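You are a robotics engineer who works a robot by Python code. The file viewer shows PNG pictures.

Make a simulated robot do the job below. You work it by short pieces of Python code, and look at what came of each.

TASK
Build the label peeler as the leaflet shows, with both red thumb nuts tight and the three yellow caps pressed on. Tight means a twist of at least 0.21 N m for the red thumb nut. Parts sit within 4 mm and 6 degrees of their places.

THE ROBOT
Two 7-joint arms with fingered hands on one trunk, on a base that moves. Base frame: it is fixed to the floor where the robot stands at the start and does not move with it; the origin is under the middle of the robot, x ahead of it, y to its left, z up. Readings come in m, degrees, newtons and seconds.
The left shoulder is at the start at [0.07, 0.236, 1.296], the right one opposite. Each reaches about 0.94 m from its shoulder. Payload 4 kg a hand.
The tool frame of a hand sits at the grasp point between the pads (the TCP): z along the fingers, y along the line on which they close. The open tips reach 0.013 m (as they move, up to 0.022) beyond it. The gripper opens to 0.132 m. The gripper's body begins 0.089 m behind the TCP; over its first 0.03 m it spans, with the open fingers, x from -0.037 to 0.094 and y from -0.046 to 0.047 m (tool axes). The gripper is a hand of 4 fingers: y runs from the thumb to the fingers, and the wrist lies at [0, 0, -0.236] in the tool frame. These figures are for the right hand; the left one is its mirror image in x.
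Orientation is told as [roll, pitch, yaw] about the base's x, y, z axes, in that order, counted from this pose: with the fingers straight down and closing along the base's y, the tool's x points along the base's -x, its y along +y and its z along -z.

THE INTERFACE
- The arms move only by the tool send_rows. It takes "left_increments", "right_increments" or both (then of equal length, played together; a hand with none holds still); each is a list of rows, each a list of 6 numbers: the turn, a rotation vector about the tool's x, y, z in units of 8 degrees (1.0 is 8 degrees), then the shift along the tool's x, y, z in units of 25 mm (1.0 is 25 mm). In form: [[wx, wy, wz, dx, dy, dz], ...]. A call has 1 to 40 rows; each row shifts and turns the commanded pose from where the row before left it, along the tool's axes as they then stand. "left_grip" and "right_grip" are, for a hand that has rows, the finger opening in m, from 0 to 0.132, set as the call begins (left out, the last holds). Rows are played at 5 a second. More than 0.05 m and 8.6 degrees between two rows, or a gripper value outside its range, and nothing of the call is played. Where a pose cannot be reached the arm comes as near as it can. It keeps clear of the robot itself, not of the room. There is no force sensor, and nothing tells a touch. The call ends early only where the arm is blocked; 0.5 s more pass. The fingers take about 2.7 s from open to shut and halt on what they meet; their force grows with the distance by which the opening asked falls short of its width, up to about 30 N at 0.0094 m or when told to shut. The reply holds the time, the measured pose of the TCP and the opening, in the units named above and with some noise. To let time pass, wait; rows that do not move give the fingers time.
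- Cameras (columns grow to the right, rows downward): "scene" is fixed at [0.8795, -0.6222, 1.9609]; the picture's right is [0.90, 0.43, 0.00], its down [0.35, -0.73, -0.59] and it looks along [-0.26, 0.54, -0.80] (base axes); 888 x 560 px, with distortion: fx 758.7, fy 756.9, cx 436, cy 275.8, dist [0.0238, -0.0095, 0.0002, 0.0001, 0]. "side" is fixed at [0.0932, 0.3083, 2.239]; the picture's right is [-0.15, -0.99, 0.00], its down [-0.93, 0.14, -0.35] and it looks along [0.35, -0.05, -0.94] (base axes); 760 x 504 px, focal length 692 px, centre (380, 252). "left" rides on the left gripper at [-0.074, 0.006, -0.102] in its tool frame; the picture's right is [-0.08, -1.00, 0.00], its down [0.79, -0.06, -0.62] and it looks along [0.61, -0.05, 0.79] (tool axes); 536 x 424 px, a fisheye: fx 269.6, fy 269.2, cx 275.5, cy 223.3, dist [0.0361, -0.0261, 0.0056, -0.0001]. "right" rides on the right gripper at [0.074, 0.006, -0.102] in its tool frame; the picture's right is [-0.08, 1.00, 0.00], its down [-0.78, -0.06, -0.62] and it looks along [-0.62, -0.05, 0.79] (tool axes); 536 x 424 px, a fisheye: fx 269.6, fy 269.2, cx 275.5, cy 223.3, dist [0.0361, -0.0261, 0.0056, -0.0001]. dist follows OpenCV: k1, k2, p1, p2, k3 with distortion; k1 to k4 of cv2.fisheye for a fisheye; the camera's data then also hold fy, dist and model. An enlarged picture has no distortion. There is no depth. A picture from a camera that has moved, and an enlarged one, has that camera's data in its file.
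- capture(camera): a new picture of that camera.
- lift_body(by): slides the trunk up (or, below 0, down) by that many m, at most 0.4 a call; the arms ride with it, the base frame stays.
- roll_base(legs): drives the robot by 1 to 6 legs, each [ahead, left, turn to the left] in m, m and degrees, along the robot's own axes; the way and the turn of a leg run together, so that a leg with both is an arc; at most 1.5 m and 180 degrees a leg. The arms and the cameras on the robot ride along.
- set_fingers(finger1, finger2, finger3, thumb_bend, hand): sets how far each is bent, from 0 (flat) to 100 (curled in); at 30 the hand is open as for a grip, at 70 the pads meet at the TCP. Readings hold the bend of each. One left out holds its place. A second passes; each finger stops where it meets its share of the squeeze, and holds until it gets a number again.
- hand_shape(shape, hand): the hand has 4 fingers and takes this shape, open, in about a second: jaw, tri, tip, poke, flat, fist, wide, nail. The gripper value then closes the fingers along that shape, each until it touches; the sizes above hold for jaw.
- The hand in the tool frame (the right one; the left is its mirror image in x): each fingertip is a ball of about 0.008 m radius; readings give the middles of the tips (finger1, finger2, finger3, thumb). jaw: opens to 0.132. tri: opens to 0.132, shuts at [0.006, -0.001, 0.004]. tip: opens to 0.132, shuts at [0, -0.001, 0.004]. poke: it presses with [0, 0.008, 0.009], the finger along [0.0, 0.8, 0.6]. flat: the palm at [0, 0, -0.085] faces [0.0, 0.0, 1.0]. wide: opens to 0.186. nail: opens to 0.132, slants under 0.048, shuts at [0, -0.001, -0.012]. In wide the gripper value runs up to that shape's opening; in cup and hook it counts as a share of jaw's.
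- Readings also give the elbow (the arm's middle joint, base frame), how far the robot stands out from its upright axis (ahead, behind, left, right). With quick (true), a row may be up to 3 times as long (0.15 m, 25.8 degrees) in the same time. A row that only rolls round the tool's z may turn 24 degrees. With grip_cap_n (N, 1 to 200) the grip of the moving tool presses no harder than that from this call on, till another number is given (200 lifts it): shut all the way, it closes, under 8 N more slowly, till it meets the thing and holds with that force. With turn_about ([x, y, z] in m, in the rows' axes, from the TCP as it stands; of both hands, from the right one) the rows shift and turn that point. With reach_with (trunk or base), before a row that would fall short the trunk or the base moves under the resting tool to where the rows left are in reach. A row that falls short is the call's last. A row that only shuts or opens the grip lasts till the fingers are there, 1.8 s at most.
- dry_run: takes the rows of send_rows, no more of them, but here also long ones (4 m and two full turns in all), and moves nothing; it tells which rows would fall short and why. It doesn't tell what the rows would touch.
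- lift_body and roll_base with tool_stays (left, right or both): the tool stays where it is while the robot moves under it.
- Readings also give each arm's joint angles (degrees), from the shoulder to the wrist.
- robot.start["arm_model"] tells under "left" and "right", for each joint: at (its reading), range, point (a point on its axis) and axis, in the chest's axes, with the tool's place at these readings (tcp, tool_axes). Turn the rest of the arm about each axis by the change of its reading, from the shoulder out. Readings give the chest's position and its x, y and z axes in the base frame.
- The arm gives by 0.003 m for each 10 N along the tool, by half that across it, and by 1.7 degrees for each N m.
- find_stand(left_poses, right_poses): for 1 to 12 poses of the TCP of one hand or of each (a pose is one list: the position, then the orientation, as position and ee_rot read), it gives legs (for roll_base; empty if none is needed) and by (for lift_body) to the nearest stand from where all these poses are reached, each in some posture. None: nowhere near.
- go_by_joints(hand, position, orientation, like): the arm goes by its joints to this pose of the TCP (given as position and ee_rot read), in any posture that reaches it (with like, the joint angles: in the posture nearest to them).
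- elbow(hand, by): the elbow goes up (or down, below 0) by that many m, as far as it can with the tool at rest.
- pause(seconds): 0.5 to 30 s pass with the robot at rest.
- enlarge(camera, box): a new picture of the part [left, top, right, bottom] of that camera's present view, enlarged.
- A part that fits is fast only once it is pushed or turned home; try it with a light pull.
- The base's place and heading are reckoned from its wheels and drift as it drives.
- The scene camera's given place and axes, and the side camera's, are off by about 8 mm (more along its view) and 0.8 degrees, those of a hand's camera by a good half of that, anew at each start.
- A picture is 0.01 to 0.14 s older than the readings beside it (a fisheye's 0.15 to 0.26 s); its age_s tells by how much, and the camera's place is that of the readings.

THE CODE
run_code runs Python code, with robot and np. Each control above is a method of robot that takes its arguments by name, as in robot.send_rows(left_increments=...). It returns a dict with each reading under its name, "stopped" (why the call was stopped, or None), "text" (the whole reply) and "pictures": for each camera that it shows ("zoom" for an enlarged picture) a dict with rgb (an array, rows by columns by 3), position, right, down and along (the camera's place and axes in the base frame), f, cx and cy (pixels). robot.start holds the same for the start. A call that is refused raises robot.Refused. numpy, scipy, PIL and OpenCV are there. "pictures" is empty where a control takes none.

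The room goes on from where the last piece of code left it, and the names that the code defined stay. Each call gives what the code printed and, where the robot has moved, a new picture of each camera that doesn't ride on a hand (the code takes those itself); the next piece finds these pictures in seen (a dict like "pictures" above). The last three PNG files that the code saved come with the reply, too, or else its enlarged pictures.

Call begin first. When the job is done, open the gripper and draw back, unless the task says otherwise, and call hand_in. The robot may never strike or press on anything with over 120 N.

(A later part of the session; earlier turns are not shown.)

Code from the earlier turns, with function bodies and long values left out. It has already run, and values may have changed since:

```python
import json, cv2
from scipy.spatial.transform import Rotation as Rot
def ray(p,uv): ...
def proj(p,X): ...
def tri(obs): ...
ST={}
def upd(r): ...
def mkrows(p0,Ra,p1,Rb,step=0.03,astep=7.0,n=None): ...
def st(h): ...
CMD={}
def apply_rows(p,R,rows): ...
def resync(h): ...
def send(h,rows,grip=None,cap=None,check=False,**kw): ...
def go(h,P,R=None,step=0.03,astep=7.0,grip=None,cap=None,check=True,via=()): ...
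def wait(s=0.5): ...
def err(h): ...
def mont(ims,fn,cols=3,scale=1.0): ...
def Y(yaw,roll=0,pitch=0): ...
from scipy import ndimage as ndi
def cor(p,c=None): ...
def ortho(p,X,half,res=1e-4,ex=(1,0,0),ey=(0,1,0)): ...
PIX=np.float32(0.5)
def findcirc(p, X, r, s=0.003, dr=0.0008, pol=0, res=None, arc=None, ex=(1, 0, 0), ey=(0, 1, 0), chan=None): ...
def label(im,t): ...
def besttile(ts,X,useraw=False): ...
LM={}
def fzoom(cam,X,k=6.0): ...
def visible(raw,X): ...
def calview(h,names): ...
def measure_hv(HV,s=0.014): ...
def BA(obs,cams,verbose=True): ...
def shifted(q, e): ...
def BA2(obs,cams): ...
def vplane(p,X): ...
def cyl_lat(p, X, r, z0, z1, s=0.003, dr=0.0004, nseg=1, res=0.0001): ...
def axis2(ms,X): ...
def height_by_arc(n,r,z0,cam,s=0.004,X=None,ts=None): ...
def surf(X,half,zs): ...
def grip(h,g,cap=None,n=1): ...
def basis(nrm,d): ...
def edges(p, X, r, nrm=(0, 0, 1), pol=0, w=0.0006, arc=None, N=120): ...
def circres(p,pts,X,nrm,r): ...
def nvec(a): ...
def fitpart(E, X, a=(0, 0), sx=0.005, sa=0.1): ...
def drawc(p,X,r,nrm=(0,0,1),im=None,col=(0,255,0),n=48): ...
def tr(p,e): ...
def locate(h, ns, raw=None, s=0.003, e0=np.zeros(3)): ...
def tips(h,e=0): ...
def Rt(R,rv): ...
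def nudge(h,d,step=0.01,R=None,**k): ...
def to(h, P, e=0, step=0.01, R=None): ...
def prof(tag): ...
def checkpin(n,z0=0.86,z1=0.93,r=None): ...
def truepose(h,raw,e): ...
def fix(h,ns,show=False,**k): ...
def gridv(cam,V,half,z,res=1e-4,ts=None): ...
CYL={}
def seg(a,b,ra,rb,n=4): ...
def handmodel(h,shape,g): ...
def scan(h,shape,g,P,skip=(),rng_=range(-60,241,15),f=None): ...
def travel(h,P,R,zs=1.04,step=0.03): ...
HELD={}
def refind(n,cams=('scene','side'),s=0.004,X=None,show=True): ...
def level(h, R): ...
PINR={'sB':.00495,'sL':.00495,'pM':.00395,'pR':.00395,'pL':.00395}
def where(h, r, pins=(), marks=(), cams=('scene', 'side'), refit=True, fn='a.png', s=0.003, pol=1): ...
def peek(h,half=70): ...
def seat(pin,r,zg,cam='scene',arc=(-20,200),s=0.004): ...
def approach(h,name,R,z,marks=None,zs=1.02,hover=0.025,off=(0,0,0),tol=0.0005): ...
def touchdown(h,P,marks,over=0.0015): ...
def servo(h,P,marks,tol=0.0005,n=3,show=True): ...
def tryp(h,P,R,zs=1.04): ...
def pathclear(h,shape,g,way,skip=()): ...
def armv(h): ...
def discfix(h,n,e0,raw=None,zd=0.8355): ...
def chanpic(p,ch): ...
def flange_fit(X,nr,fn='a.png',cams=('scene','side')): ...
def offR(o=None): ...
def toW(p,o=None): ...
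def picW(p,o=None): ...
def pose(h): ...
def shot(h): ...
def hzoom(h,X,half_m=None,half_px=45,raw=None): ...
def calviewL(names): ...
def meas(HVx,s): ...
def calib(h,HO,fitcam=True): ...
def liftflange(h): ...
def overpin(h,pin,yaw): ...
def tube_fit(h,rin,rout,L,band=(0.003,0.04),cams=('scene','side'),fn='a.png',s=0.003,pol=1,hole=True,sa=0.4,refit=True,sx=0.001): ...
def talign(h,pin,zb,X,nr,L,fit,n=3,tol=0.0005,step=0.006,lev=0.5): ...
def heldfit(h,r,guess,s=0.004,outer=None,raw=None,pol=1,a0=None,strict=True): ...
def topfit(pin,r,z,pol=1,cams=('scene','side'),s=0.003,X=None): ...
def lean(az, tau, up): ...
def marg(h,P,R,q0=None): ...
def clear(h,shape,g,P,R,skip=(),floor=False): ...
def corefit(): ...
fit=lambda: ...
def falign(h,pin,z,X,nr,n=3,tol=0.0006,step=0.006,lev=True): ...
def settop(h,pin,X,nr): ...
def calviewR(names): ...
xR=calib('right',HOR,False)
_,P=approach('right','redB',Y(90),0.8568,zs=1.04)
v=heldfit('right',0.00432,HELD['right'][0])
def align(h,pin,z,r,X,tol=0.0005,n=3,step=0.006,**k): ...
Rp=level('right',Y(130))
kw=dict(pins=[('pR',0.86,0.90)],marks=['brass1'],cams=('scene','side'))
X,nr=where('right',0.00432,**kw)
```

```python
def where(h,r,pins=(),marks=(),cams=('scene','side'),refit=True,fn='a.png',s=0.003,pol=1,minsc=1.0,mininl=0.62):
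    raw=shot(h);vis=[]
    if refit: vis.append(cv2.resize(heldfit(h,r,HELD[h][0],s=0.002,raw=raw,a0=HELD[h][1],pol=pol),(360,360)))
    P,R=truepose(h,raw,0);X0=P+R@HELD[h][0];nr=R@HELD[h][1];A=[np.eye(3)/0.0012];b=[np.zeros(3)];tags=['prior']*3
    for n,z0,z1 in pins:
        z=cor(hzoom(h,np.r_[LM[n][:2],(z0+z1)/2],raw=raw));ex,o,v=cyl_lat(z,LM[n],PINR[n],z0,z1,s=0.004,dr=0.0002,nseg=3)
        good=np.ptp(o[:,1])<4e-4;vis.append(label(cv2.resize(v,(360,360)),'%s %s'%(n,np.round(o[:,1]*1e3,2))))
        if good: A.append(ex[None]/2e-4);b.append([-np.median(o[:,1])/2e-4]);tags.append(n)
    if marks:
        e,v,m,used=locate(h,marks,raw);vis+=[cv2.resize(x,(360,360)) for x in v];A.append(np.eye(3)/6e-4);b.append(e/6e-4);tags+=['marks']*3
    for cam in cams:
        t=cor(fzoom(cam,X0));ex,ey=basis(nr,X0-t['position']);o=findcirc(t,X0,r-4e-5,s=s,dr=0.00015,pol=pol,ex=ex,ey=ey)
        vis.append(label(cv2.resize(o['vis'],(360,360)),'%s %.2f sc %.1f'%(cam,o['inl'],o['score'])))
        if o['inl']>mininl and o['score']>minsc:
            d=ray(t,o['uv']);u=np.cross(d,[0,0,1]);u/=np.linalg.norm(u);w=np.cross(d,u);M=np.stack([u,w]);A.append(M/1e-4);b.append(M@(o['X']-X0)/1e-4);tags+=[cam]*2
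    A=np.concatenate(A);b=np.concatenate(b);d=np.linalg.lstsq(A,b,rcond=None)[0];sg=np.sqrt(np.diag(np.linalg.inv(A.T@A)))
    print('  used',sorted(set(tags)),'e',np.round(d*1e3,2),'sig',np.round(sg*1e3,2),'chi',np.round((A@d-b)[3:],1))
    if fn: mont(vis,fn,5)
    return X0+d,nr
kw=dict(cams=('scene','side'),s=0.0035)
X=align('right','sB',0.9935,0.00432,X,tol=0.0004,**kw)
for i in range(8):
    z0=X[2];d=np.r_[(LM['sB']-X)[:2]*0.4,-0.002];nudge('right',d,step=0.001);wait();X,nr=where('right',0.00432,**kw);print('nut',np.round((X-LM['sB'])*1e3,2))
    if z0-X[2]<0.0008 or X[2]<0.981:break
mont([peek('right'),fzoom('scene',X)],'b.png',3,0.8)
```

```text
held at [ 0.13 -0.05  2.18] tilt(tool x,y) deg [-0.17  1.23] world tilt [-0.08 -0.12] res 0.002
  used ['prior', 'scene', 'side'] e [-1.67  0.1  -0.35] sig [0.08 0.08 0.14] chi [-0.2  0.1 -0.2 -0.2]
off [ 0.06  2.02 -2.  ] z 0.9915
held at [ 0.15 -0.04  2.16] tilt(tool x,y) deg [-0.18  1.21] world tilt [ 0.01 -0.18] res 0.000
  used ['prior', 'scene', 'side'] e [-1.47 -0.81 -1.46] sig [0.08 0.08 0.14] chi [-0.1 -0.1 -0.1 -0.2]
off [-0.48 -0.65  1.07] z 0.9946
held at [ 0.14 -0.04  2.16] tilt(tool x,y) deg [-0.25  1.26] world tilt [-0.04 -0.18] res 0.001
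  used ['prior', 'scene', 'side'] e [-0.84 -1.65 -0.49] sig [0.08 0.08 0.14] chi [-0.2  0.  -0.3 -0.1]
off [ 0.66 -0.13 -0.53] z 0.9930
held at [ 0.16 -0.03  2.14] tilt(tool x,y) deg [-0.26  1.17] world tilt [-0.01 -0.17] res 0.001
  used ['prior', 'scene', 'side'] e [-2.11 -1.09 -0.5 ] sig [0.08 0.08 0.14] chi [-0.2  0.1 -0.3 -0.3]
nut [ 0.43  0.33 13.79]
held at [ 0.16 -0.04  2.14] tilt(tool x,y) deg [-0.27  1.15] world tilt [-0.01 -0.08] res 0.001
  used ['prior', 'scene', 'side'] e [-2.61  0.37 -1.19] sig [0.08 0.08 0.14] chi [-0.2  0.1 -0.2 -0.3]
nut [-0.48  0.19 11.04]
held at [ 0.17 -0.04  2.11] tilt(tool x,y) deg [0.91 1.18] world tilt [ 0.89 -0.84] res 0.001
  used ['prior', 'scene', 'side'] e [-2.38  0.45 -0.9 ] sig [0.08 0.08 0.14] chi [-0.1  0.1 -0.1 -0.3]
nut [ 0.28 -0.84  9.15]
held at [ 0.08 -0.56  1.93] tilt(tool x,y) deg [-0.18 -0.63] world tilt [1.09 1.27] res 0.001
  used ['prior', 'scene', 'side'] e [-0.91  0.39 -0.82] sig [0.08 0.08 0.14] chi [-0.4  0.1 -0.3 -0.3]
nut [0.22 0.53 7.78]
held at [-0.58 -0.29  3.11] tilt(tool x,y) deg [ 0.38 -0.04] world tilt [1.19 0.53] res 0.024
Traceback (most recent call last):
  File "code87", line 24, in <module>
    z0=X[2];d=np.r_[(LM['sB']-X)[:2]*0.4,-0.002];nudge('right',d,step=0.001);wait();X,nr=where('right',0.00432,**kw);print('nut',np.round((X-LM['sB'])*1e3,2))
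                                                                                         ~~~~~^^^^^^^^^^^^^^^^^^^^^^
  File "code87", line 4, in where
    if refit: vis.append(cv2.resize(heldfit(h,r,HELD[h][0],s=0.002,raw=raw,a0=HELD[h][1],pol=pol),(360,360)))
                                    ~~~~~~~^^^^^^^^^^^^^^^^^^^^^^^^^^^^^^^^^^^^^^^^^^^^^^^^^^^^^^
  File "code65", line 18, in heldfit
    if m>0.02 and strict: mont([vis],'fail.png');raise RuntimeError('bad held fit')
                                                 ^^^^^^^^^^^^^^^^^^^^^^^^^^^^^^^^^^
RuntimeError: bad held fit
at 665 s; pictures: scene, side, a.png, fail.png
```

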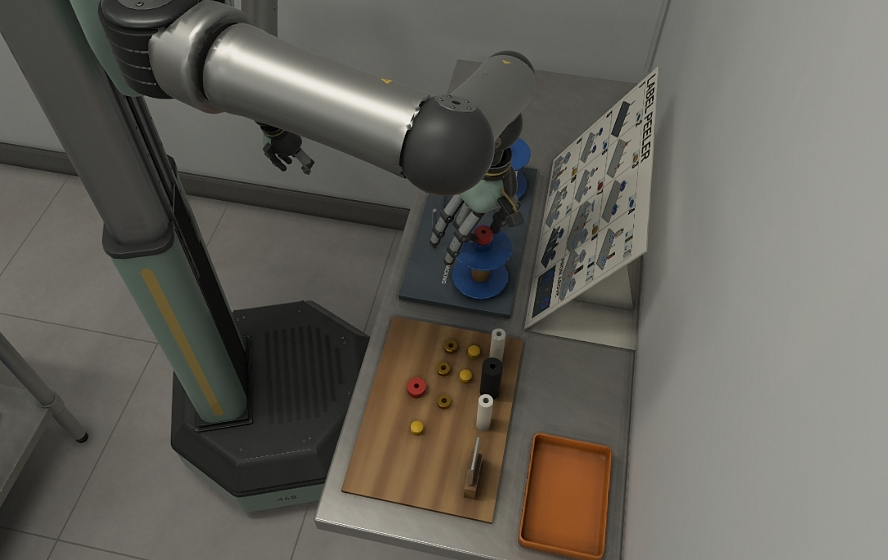

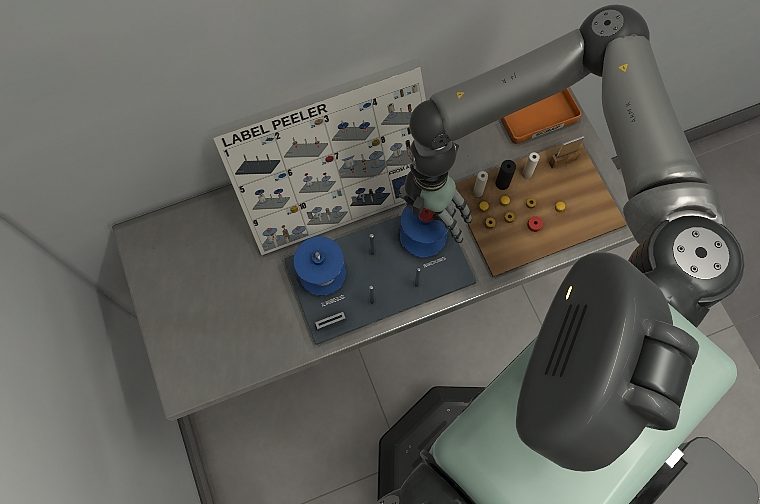

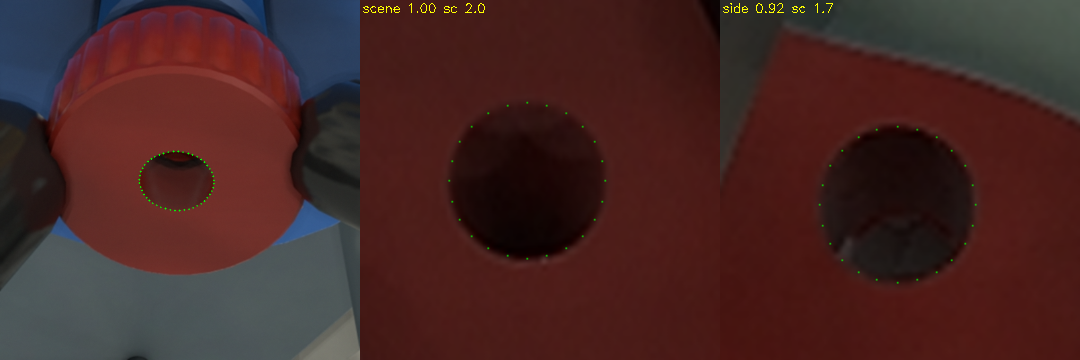

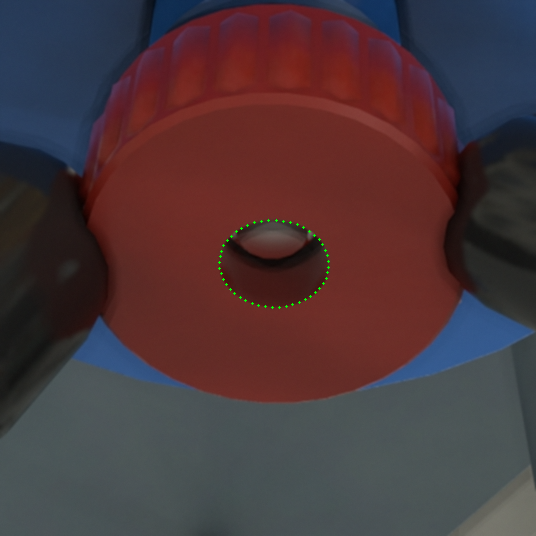

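```python
def nutfit(pin,zg,fn='a.png',cams=('scene','side')):
    X=np.r_[LM[pin][:2],zg];ob=[];vis=[];zs=[]
    for c in cams:
        t=cor(fzoom(c,X));o=findcirc(t,X,0.00428,s=0.004,dr=0.00012,pol=1,chan=(1,-.5,-.5));vis.append(label(cv2.resize(o['vis'],(300,300)),'%s %.2f %.1f'%(c,o['inl'],o['score'])))
        if o['inl']>0.6 and o['score']>1.0:
            ob.append((t,o['uv']));dd=ray(t,o['uv']);zs.append((t['position']+dd*((X-t['position'])[:2]@dd[:2])/(dd[:2]@dd[:2]))[2])
    if fn:mont(vis,fn)
    if len(ob)==2: Xn=tri(ob)[0]
    elif len(ob)==1: Xn=np.r_[X[:2],zs[0]]
    else: Xn=X*np.nan
    print('nut',len(ob),np.round((Xn-LM[pin])*1e3,2),'z %.4f'%Xn[2],'cmd z %.4f'%CMD['right'][0][2]);return Xn
X=nutfit('sB',0.983)
for i in range(5):
    z0=X[2];d=np.r_[(LM['sB']-X)[:2]*0.3,-0.0015];nudge('right',d,step=0.001);wait();X=nutfit('sB',X[2]-0.001)
    if z0-X[2]<0.0005:break
mont([peek('right'),fzoom('scene',X)],'b.png',3,0.8)
```

```text
nut 1 [0.   0.   4.07] z 0.9813 cmd z 0.9869
nut 2 [-0.1  -0.62  3.6 ] z 0.9808 cmd z 0.9854
at 667 s; pictures: scene, side, a.png, b.png
```

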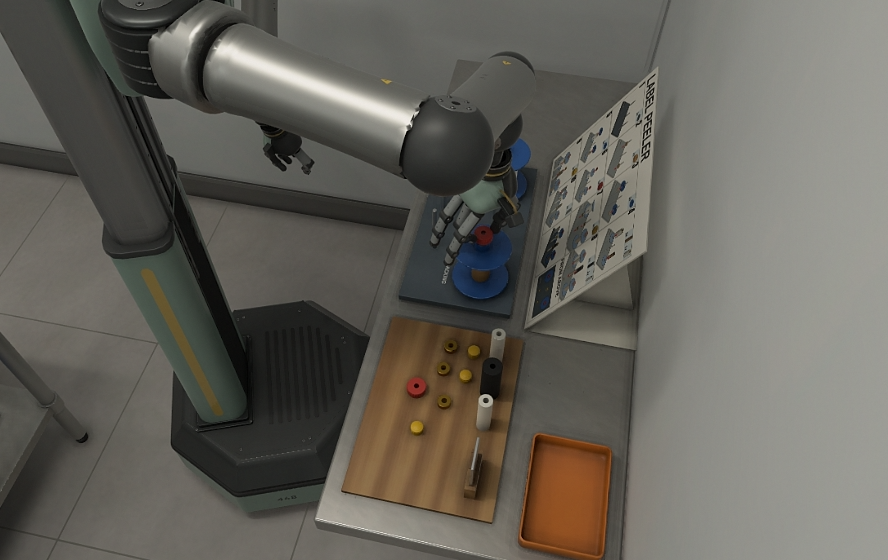

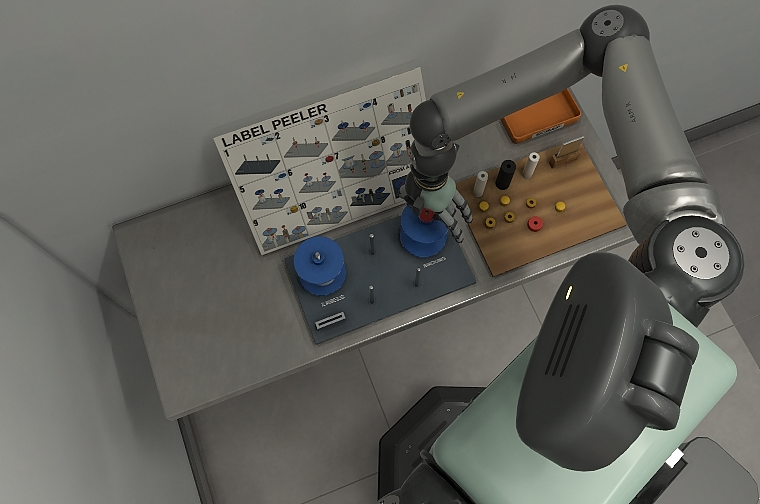

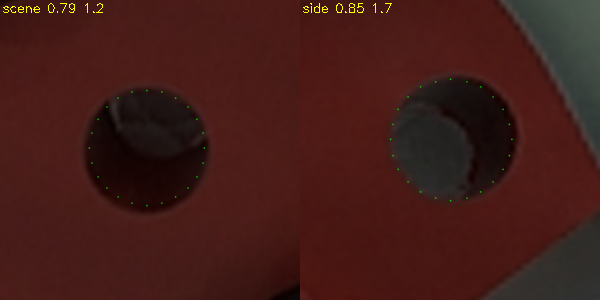

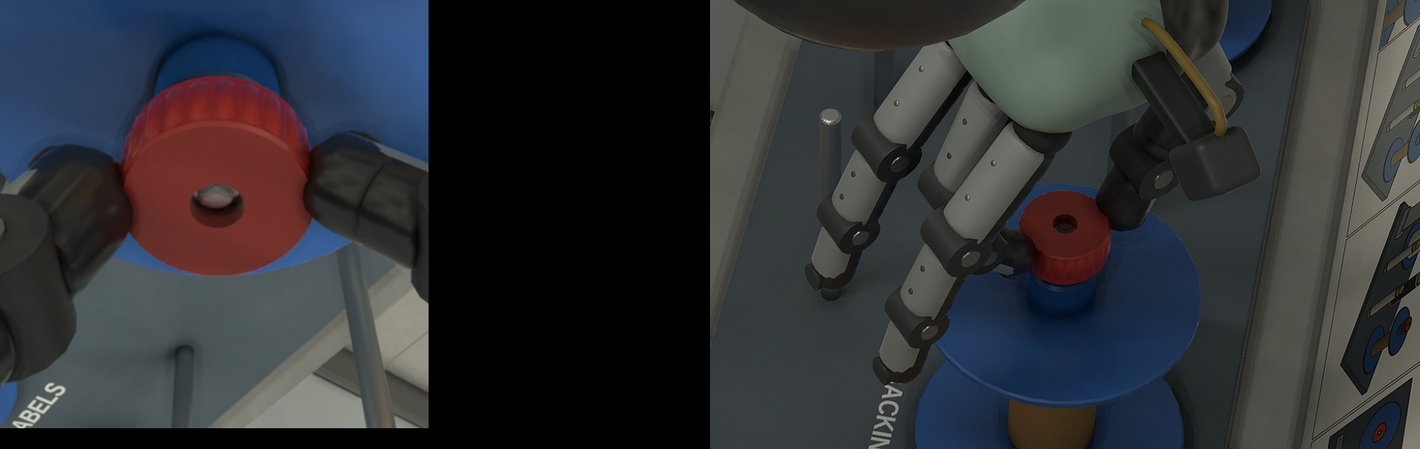

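```python
for i in range(5):
    z0=X[2];d=np.r_[(LM['sB']-X)[:2]*0.3,-0.0015];nudge('right',d,step=0.001);wait();X=nutfit('sB',X[2]-0.001)
    if z0-X[2]<0.0004:break
print(err('right'),ST['right_fingertips'])
mont([peek('right'),fzoom('scene',X)],'b.png',3,0.8)
```

```text
nut 2 [ 0.57 -0.5   2.85] z 0.9801 cmd z 0.9839
nut 2 [ 0.47 -0.42  1.58] z 0.9788 cmd z 0.9824
nut 0 [nan nan nan] z nan cmd z 0.9809
Traceback (most recent call last):
  File "code27", line 3, in nudge
    def nudge(h,d,step=0.01,R=None,**k): return go(h,CMD[h][0]+np.array(d),R,step=step,check=False,**k)
                                                ~~^^^^^^^^^^^^^^^^^^^^^^^^^^^^^^^^^^^^^^^^^^^^^^^^^^^^^
  File "code18", line 24, in go
    rows=path_rows(h,list(via)+[(P,R)],step,astep,start=CMD[h])
  File "code16", line 5, in path_rows
    P=np.array(P,float);rows+=mkrows(p,R,P,Rb,step,astep);p,R=P,Rb
                              ~~~~~~^^^^^^^^^^^^^^^^^^^^^
  File "code4", line 11, in mkrows
    if n is None: n=max(1,int(np.ceil(max(np.linalg.norm(p1-p0)/step,ang/astep))))
                          ~~~^^^^^^^^^^^^^^^^^^^^^^^^^^^^^^^^^^^^^^^^^^^^^^^^^^^^
ValueError: cannot convert float NaN to integer
at 671 s; pictures: scene, side, a.png
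```

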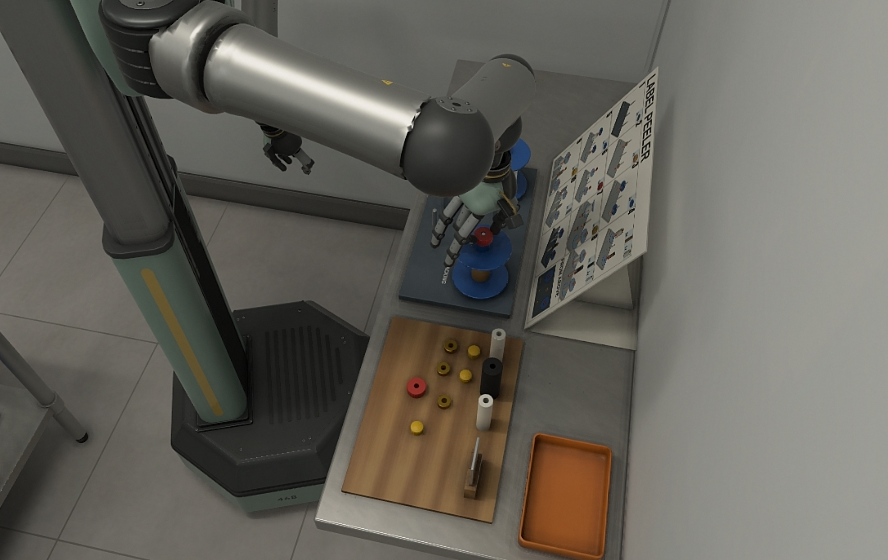

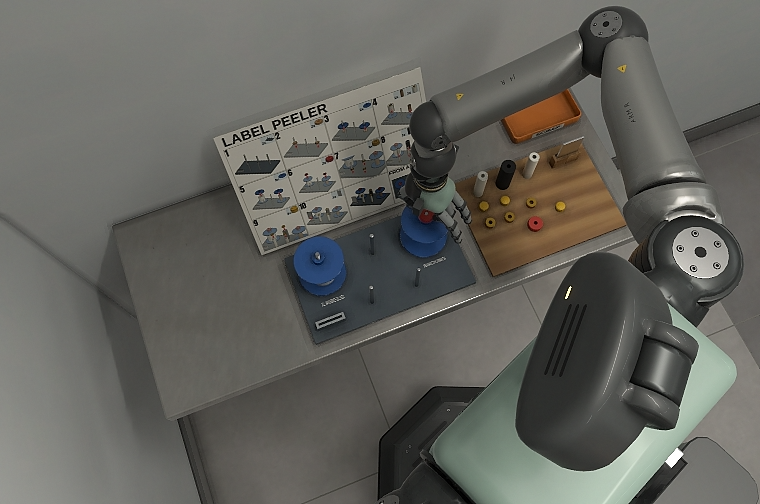

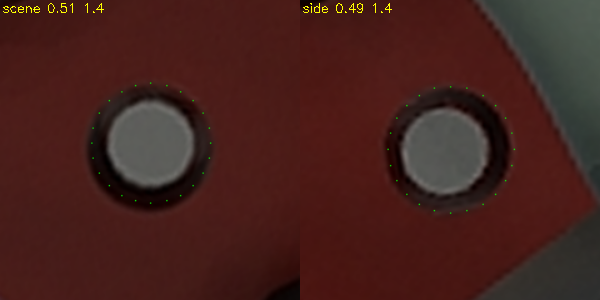

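```python
def nutfit(pin,zg,fn='a.png',cams=('scene','side')):
    X=np.r_[LM[pin][:2],zg];ob=[];vis=[];zs=[]
    for c in cams:
        t=cor(fzoom(c,X));oo=[findcirc(t,X,0.00428,s=0.003,dr=0.0001,pol=1,chan=ch) for ch in[(1,0,0),(1,-.5,-.5)]];o=max(oo,key=lambda o:o['inl'])
        vis.append(label(cv2.resize(o['vis'],(300,300)),'%s %.2f %.1f'%(c,o['inl'],o['score'])))
        if o['inl']>0.5 and o['score']>0.6:
            ob.append((t,o['uv']));dd=ray(t,o['uv']);zs.append((t['position']+dd*((X-t['position'])[:2]@dd[:2])/(dd[:2]@dd[:2]))[2])
    if fn:mont(vis,fn)
    if len(ob)==2: Xn=tri(ob)[0]
    elif len(ob)==1: Xn=np.r_[X[:2],zs[0]]
    else: print('nut not found');return None
    print('nut',len(ob),np.round((Xn-LM[pin])*1e3,2),'z %.4f'%Xn[2],'cmd z %.4f'%CMD['right'][0][2]);return Xn
X=nutfit('sB',0.9773)
for i in range(4):
    z0=X[2];d=np.r_[(LM['sB']-X)[:2]*0.3,-0.0015];nudge('right',d,step=0.001);wait();X=nutfit('sB',X[2]-0.001)
    if z0-X[2]<0.0004:break
print(err('right'),ST['right_fingertips'])
mont([peek('right'),fzoom('scene',X)],'b.png',3,0.8)
```

```text
nut 2 [-0.11  0.03  0.34] z 0.9776 cmd z 0.9809
nut 2 [-0.1   0.02  0.35] z 0.9776 cmd z 0.9794
(array([-0.4335,  0.1117,  0.196 ]), array([-0.048 ,  0.0382,  0.0764])) [[0.0234, 0.0775, 0.0039], [0.0001, 0.0203, 0.0049], [-0.0233, 0.0781, 0.0031], [-0.0001, -0.0243, 0.0025]]
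at 672 s; pictures: scene, side, a.png, b.png
```

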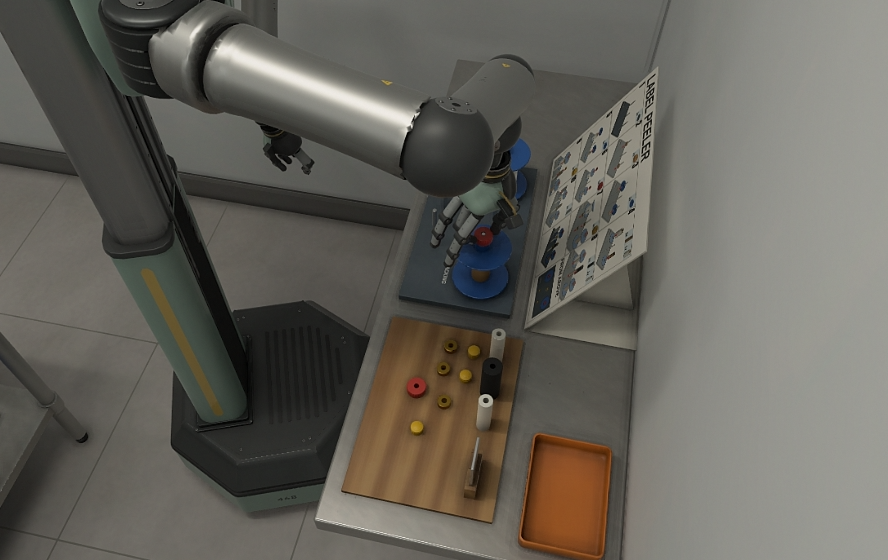

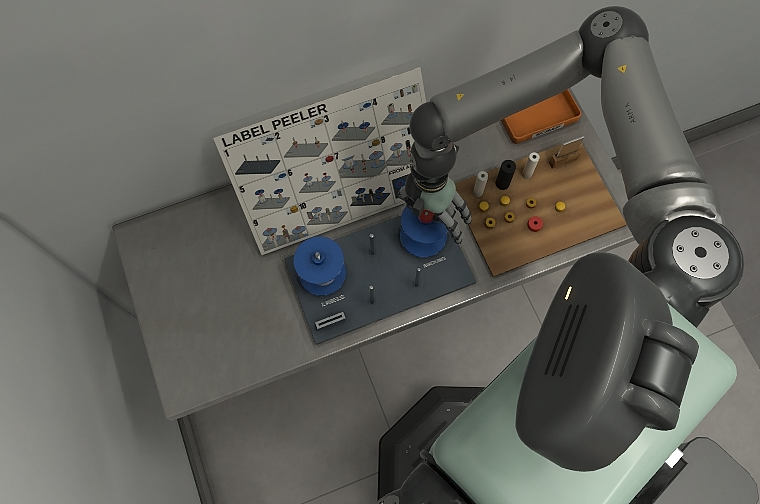

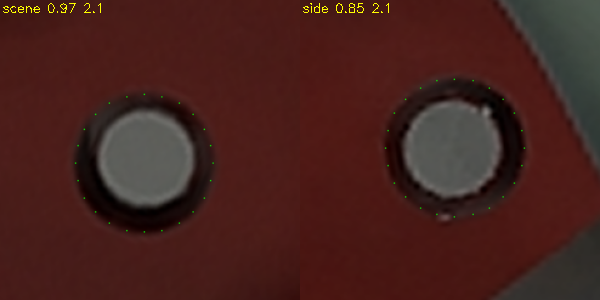

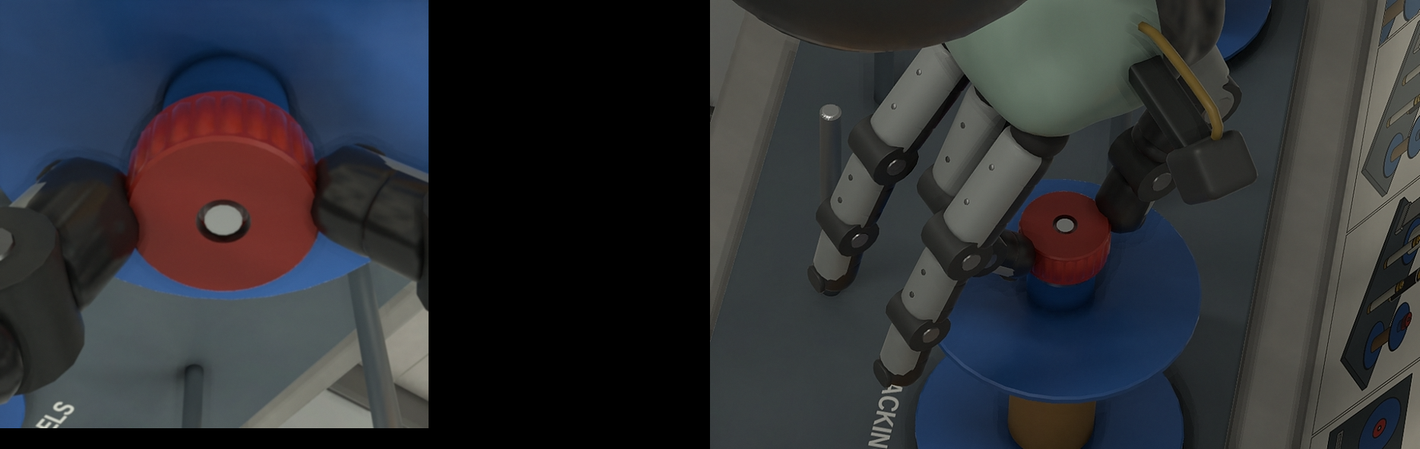

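```python
def turn(h,deg,dz=0,c=(0,0,0),astep=6.0,grip_=None):
    # clockwise from above by deg about the vertical through the tool point c
    p,R=CMD[h];C=p+R@np.array(c);n=max(1,int(np.ceil(abs(deg)/astep)));rows=[];pp,RR=p,R
    for i in range(1,n+1):
        Q=Rot.from_euler('z',-deg*i/n,degrees=True).as_matrix();p2=C+Q@(p-C)+[0,0,dz*i/n];R2=Q@R;rows+=mkrows(pp,RR,p2,R2,n=1);pp,RR=p2,R2
    return send(h,rows,grip_,check=abs(deg)>30)
def yawof(h): return (np.degrees(np.arctan2(*(-CMD[h][1][:2,0])[::-1]))-13+90)%360-90
turn('right',70,-0.0004,c=(0.0001,0,0));wait();X=nutfit('sB',0.977);print(yawof('right'));a=peek('right')
turn('right',60,-0.0004,c=(0.0001,0,0));wait();X=nutfit('sB',0.977);print(yawof('right'),ST['right_fingertips']);b=peek('right')
mont([a,b,fzoom('scene',LM['sB'])],'b.png',3,0.7)
```

```text
nut 1 [0.   0.   0.22] z 0.9775 cmd z 0.9790
59.998375260990315
nut 1 [ 0.    0.   -0.53] z 0.9767 cmd z 0.9786
-0.0016247390099835002 [[0.0236, 0.0778, 0.0028], [0.0005, 0.0209, 0.0059], [-0.023, 0.077, 0.0039], [-0.0004, -0.022, 0.0027]]
at 679 s; pictures: scene, side, a.png, b.png
```

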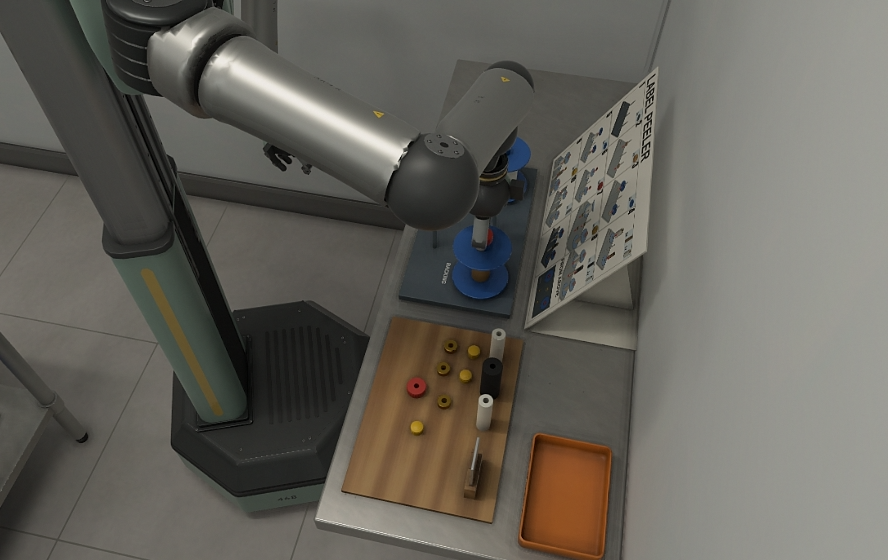

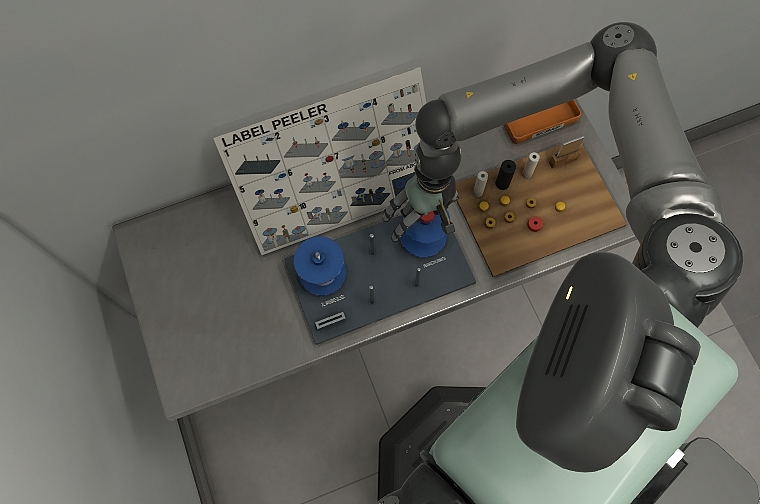

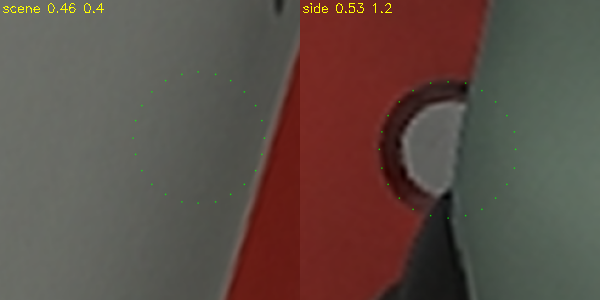

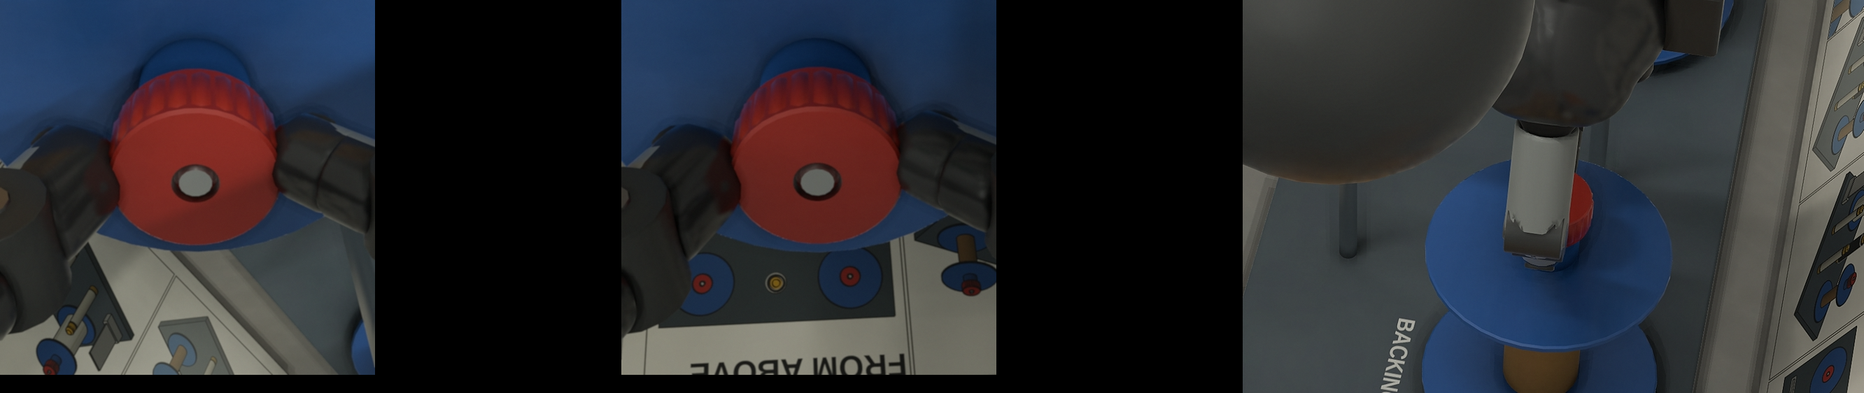

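```python
def nutrel(pin,h='right',dzg=0.0,show=True):
    raw=shot(h);z=cor(hzoom(h,LM[pin],raw=raw));T=LM[pin].copy()
    o2=findcirc(z,T,0.00295,s=0.004,dr=0.0002,pol=-1,chan=(0,.5,.5));z=tr(z,T-o2['X'])
    ex,d=vplane(z,T);Xg=T+[0,0,dzg]
    o=findcirc(z,Xg,0.0153,s=0.002,dr=0.0003,ex=ex,ey=-d,arc=(215,325),res=1e-4,pol=-1,chan=(1,-.5,-.5))
    oh=findcirc(z,Xg,0.00432,s=0.002,dr=0.0001,pol=1,ex=ex,ey=-d,chan=(1,0,0),arc=(-30,210))
    dd=ray(z,oh['uv']);zt=(z['position']+dd*((T-z['position'])[:2]@dd[:2])/(dd[:2]@dd[:2]))[2]
    a0=np.arctan2(-d[1],-d[0]);an=a0+np.radians(np.linspace(-45,45,181));zs=zt-np.linspace(0.002,0.011,20)
    W=np.array([[[T[0]+.0158*np.cos(a),T[1]+.0158*np.sin(a),zz] for a in an] for zz in zs]);uv=proj(z,W.reshape(-1,3)).reshape(20,-1,2).astype(np.float32)-PIX
    f=cv2.remap(z['rgb'].astype(np.float32).sum(2),uv[...,0],uv[...,1],cv2.INTER_LINEAR).mean(0);f=(f-ndi.gaussian_filter1d(f,20))*np.hanning(181)
    Ns=np.arange(16,41);amp=[abs((f*np.exp(-1j*N*an)).sum()) for N in Ns];N=NK or Ns[int(np.argmax(amp))];ph=np.degrees(-np.angle((f*np.exp(-1j*N*an)).sum()))/N
    P,R=truepose(h,raw,0);yaw=np.degrees(np.arctan2(*(-R[:2,0])[::-1]))-13
    if show:print('top z %.5f (inl %.2f %.2f) N %d phase %.1f rel %.1f | yaw %.2f cmd %.2f'%(zt,o2['inl'],oh['inl'],Ns[int(np.argmax(amp))],ph%(360/N),(ph-yaw)%(360/N),yaw,yawof(h)))
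    return zt,z
NK=None
zt,z=nutrel('sB');ims=[z]
for i in range(2):
    turn('right',33,-0.0003,c=(0.0001,0,0));wait();zt,z=nutrel('sB');ims.append(z)
st('right');mont(ims,'b.png')
```

```text
top z 0.97717 (inl 1.00 1.00) N 24 phase 6.8 rel 6.8 | yaw 0.08 cmd -0.00
top z 0.97705 (inl 1.00 1.00) N 22 phase 4.9 rel 5.3 | yaw -33.11 cmd -33.00
top z 0.97691 (inl 1.00 1.00) N 22 phase 3.1 rel 3.4 | yaw -65.68 cmd -66.00
right t 682.7 pos [0.6152, 0.1352, 0.9797] rot [0.8, 0.1, -52.7] gap 0.0275 j [80.1, 44.3, -102.0, 107.9, -73.4, -13.3, 148.9] stopped None
at 683 s; pictures: scene, side, b.png
```

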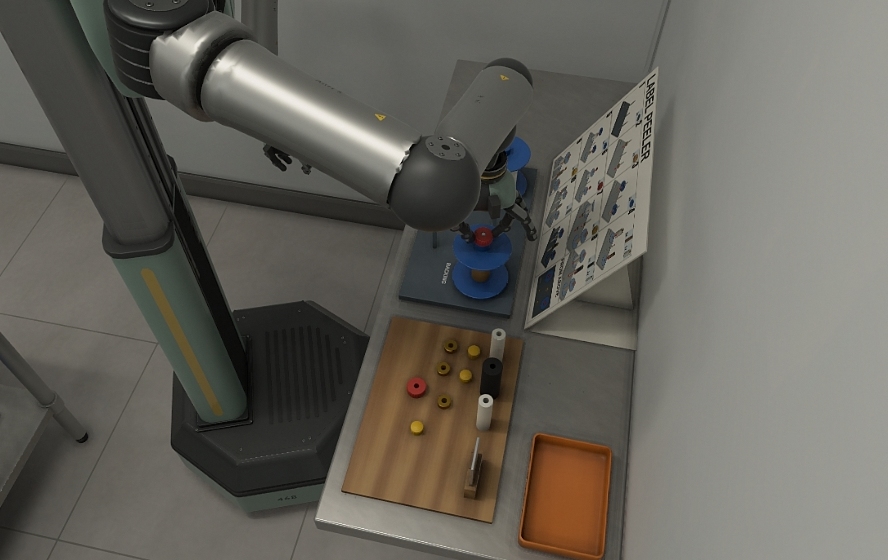

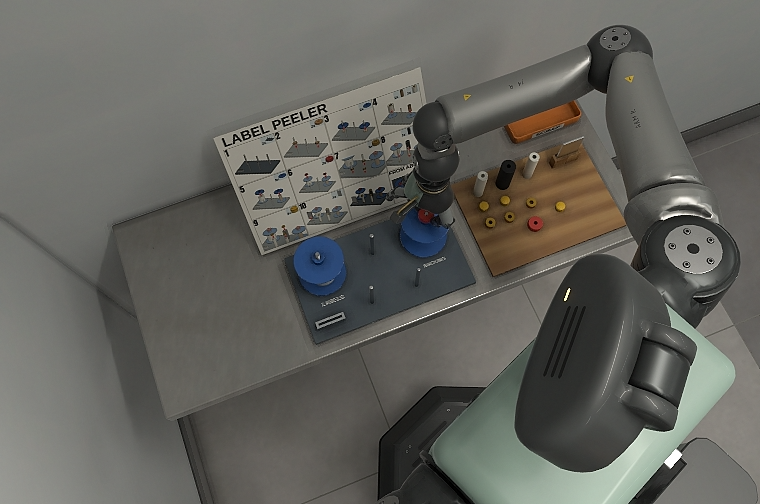

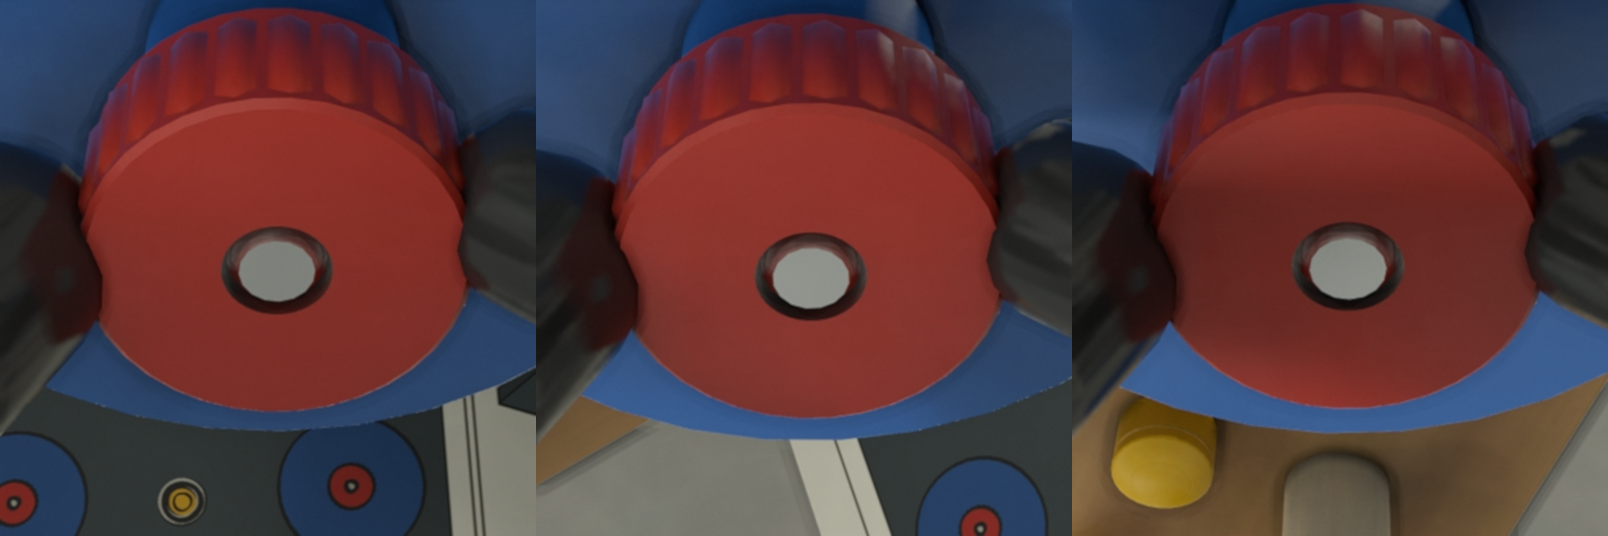

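```python
NK=24
def tipfix(pin,h='right'):
    # true TCP from the spindle's tip (direction) and the nut's hole size (depth)
    raw=shot(h);z=cor(hzoom(h,LM[pin],raw=raw));T=LM[pin]
    o=findcirc(z,T,0.00295,s=0.004,dr=0.0002,pol=-1,chan=(0,.5,.5));return truepose(h,raw,T-o['X'])[0]
grip('right',0.043);wait()
nudge('right',[0,0,-0.003],R=Y(yawof('right')))
for y in(-65,10,85,160,240):
    if y!=-65:turn('right',yawof('right')-y,astep=8)
    wait();Pt=tipfix('sB');print(y,np.round((Pt-LM['sB'])*1e3,2),np.round((Pt-CMD['right'][0])*1e3,2))
st('right');nutrel('sB');
```

```text
-65 [ 0.79 -2.22 -3.02] [-0.97 -2.32 -0.79]
10 [ 0.49 -2.02 -2.79] [-1.27 -2.12 -0.56]
85 [ 1.   -1.53 -1.95] [-0.76 -1.63  0.28]
160 [-1.22 -1.45 -3.38] [-2.98 -1.55 -1.15]
240 [ 0.29 -2.31 -2.14] [-1.47 -2.41  0.09]
right t 697.7 pos [0.6147, 0.1323, 0.9756] rot [-0.3, -0.2, -106.9] gap 0.0443 j [96.7, 38.1, -126.4, 108.6, -57.7, -4.5, -152.0] stopped None
top z 0.97693 (inl 1.00 1.00) N 23 phase 13.4 rel 13.3 | yaw -119.92 cmd 240.00
at 698 s; pictures: scene, side, 1526_zoom.png, 1531_zoom.png, 1533_zoom.png
```

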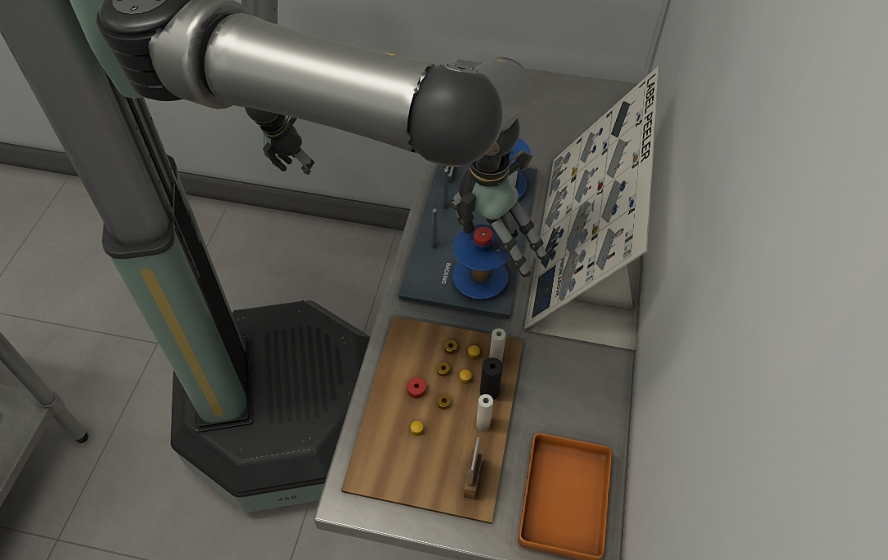

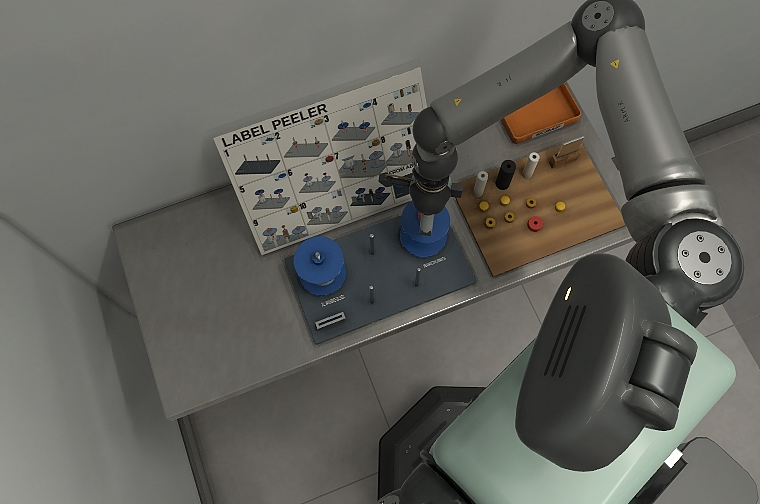

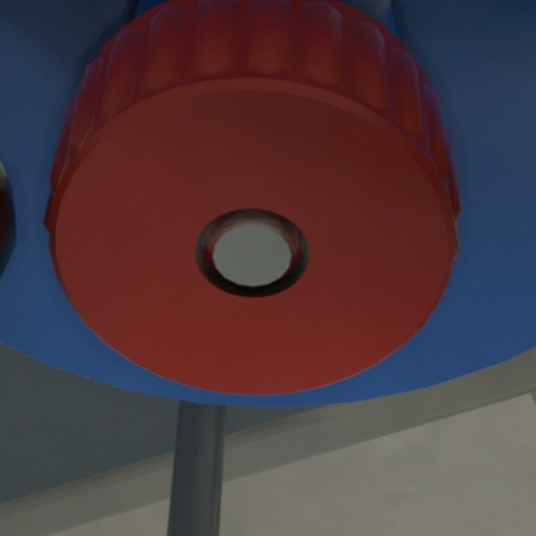

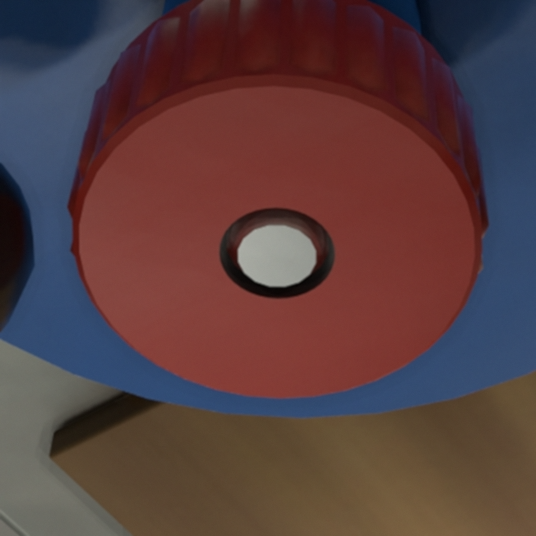

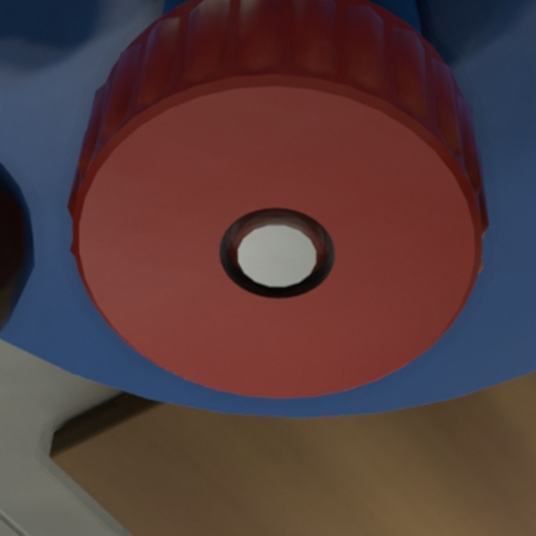

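```python
nudge('right',[-0.0003,0.0019,0])
def stroke(pin,zt,g=0.025,segs=(100,100,105)):
    grip('right',g,n=2);wait();ims=[]
    for s_ in segs:
        turn('right',s_,-s_/360*0.00125);wait();z2,z=nutrel(pin,dzg=zt-LM[pin][2]);ims.append(z);sink=zt-z2;zt=z2
        print('   sink %.2f of %.2f mm'%(sink*1e3,s_/360*1.25),ST['right_finger_gap'])
        if sink<0.55*s_/360*0.00125: return zt,True,ims
    return zt,False,ims
def rewind(to_=240):
    grip('right',0.043);wait();turn('right',yawof('right')-to_,astep=8);wait()
zt=0.97693
zt,tight,ims=stroke('sB',zt)
if not tight:
    rewind();zt,tight,ims=stroke('sB',zt)
mont(ims,'b.png');print(tight,checkpin('pL'))
```

```text
top z 0.97654 (inl 0.79 1.00) N 24 phase 4.3 rel 14.0 | yaw 140.31 cmd 140.00
   sink 0.39 of 0.35 mm 0.0281
top z 0.97620 (inl 0.83 1.00) N 24 phase 11.7 rel 1.6 | yaw 40.13 cmd 40.00
   sink 0.34 of 0.35 mm 0.0282
top z 0.97583 (inl 0.85 1.00) N 22 phase 10.4 rel 0.1 | yaw -64.68 cmd -65.00
   sink 0.37 of 0.36 mm 0.0282
top z 0.97556 (inl 0.82 0.95) N 24 phase 2.0 rel 11.9 | yaw 140.16 cmd 140.00
   sink 0.27 of 0.35 mm 0.0271
top z 0.97534 (inl 0.85 0.78) N 24 phase 9.8 rel 14.6 | yaw 40.21 cmd 40.00
   sink 0.22 of 0.35 mm 0.027
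top z 0.97479 (inl 0.86 0.67) N 22 phase 10.6 rel 14.9 | yaw -64.31 cmd -65.00
   sink 0.55 of 0.36 mm 0.0266
False [array([1.1 , 1.2 , 0.05]), array([-0.05,  0.  ,  0.  ])]
at 740 s; pictures: scene, side, b.png
```

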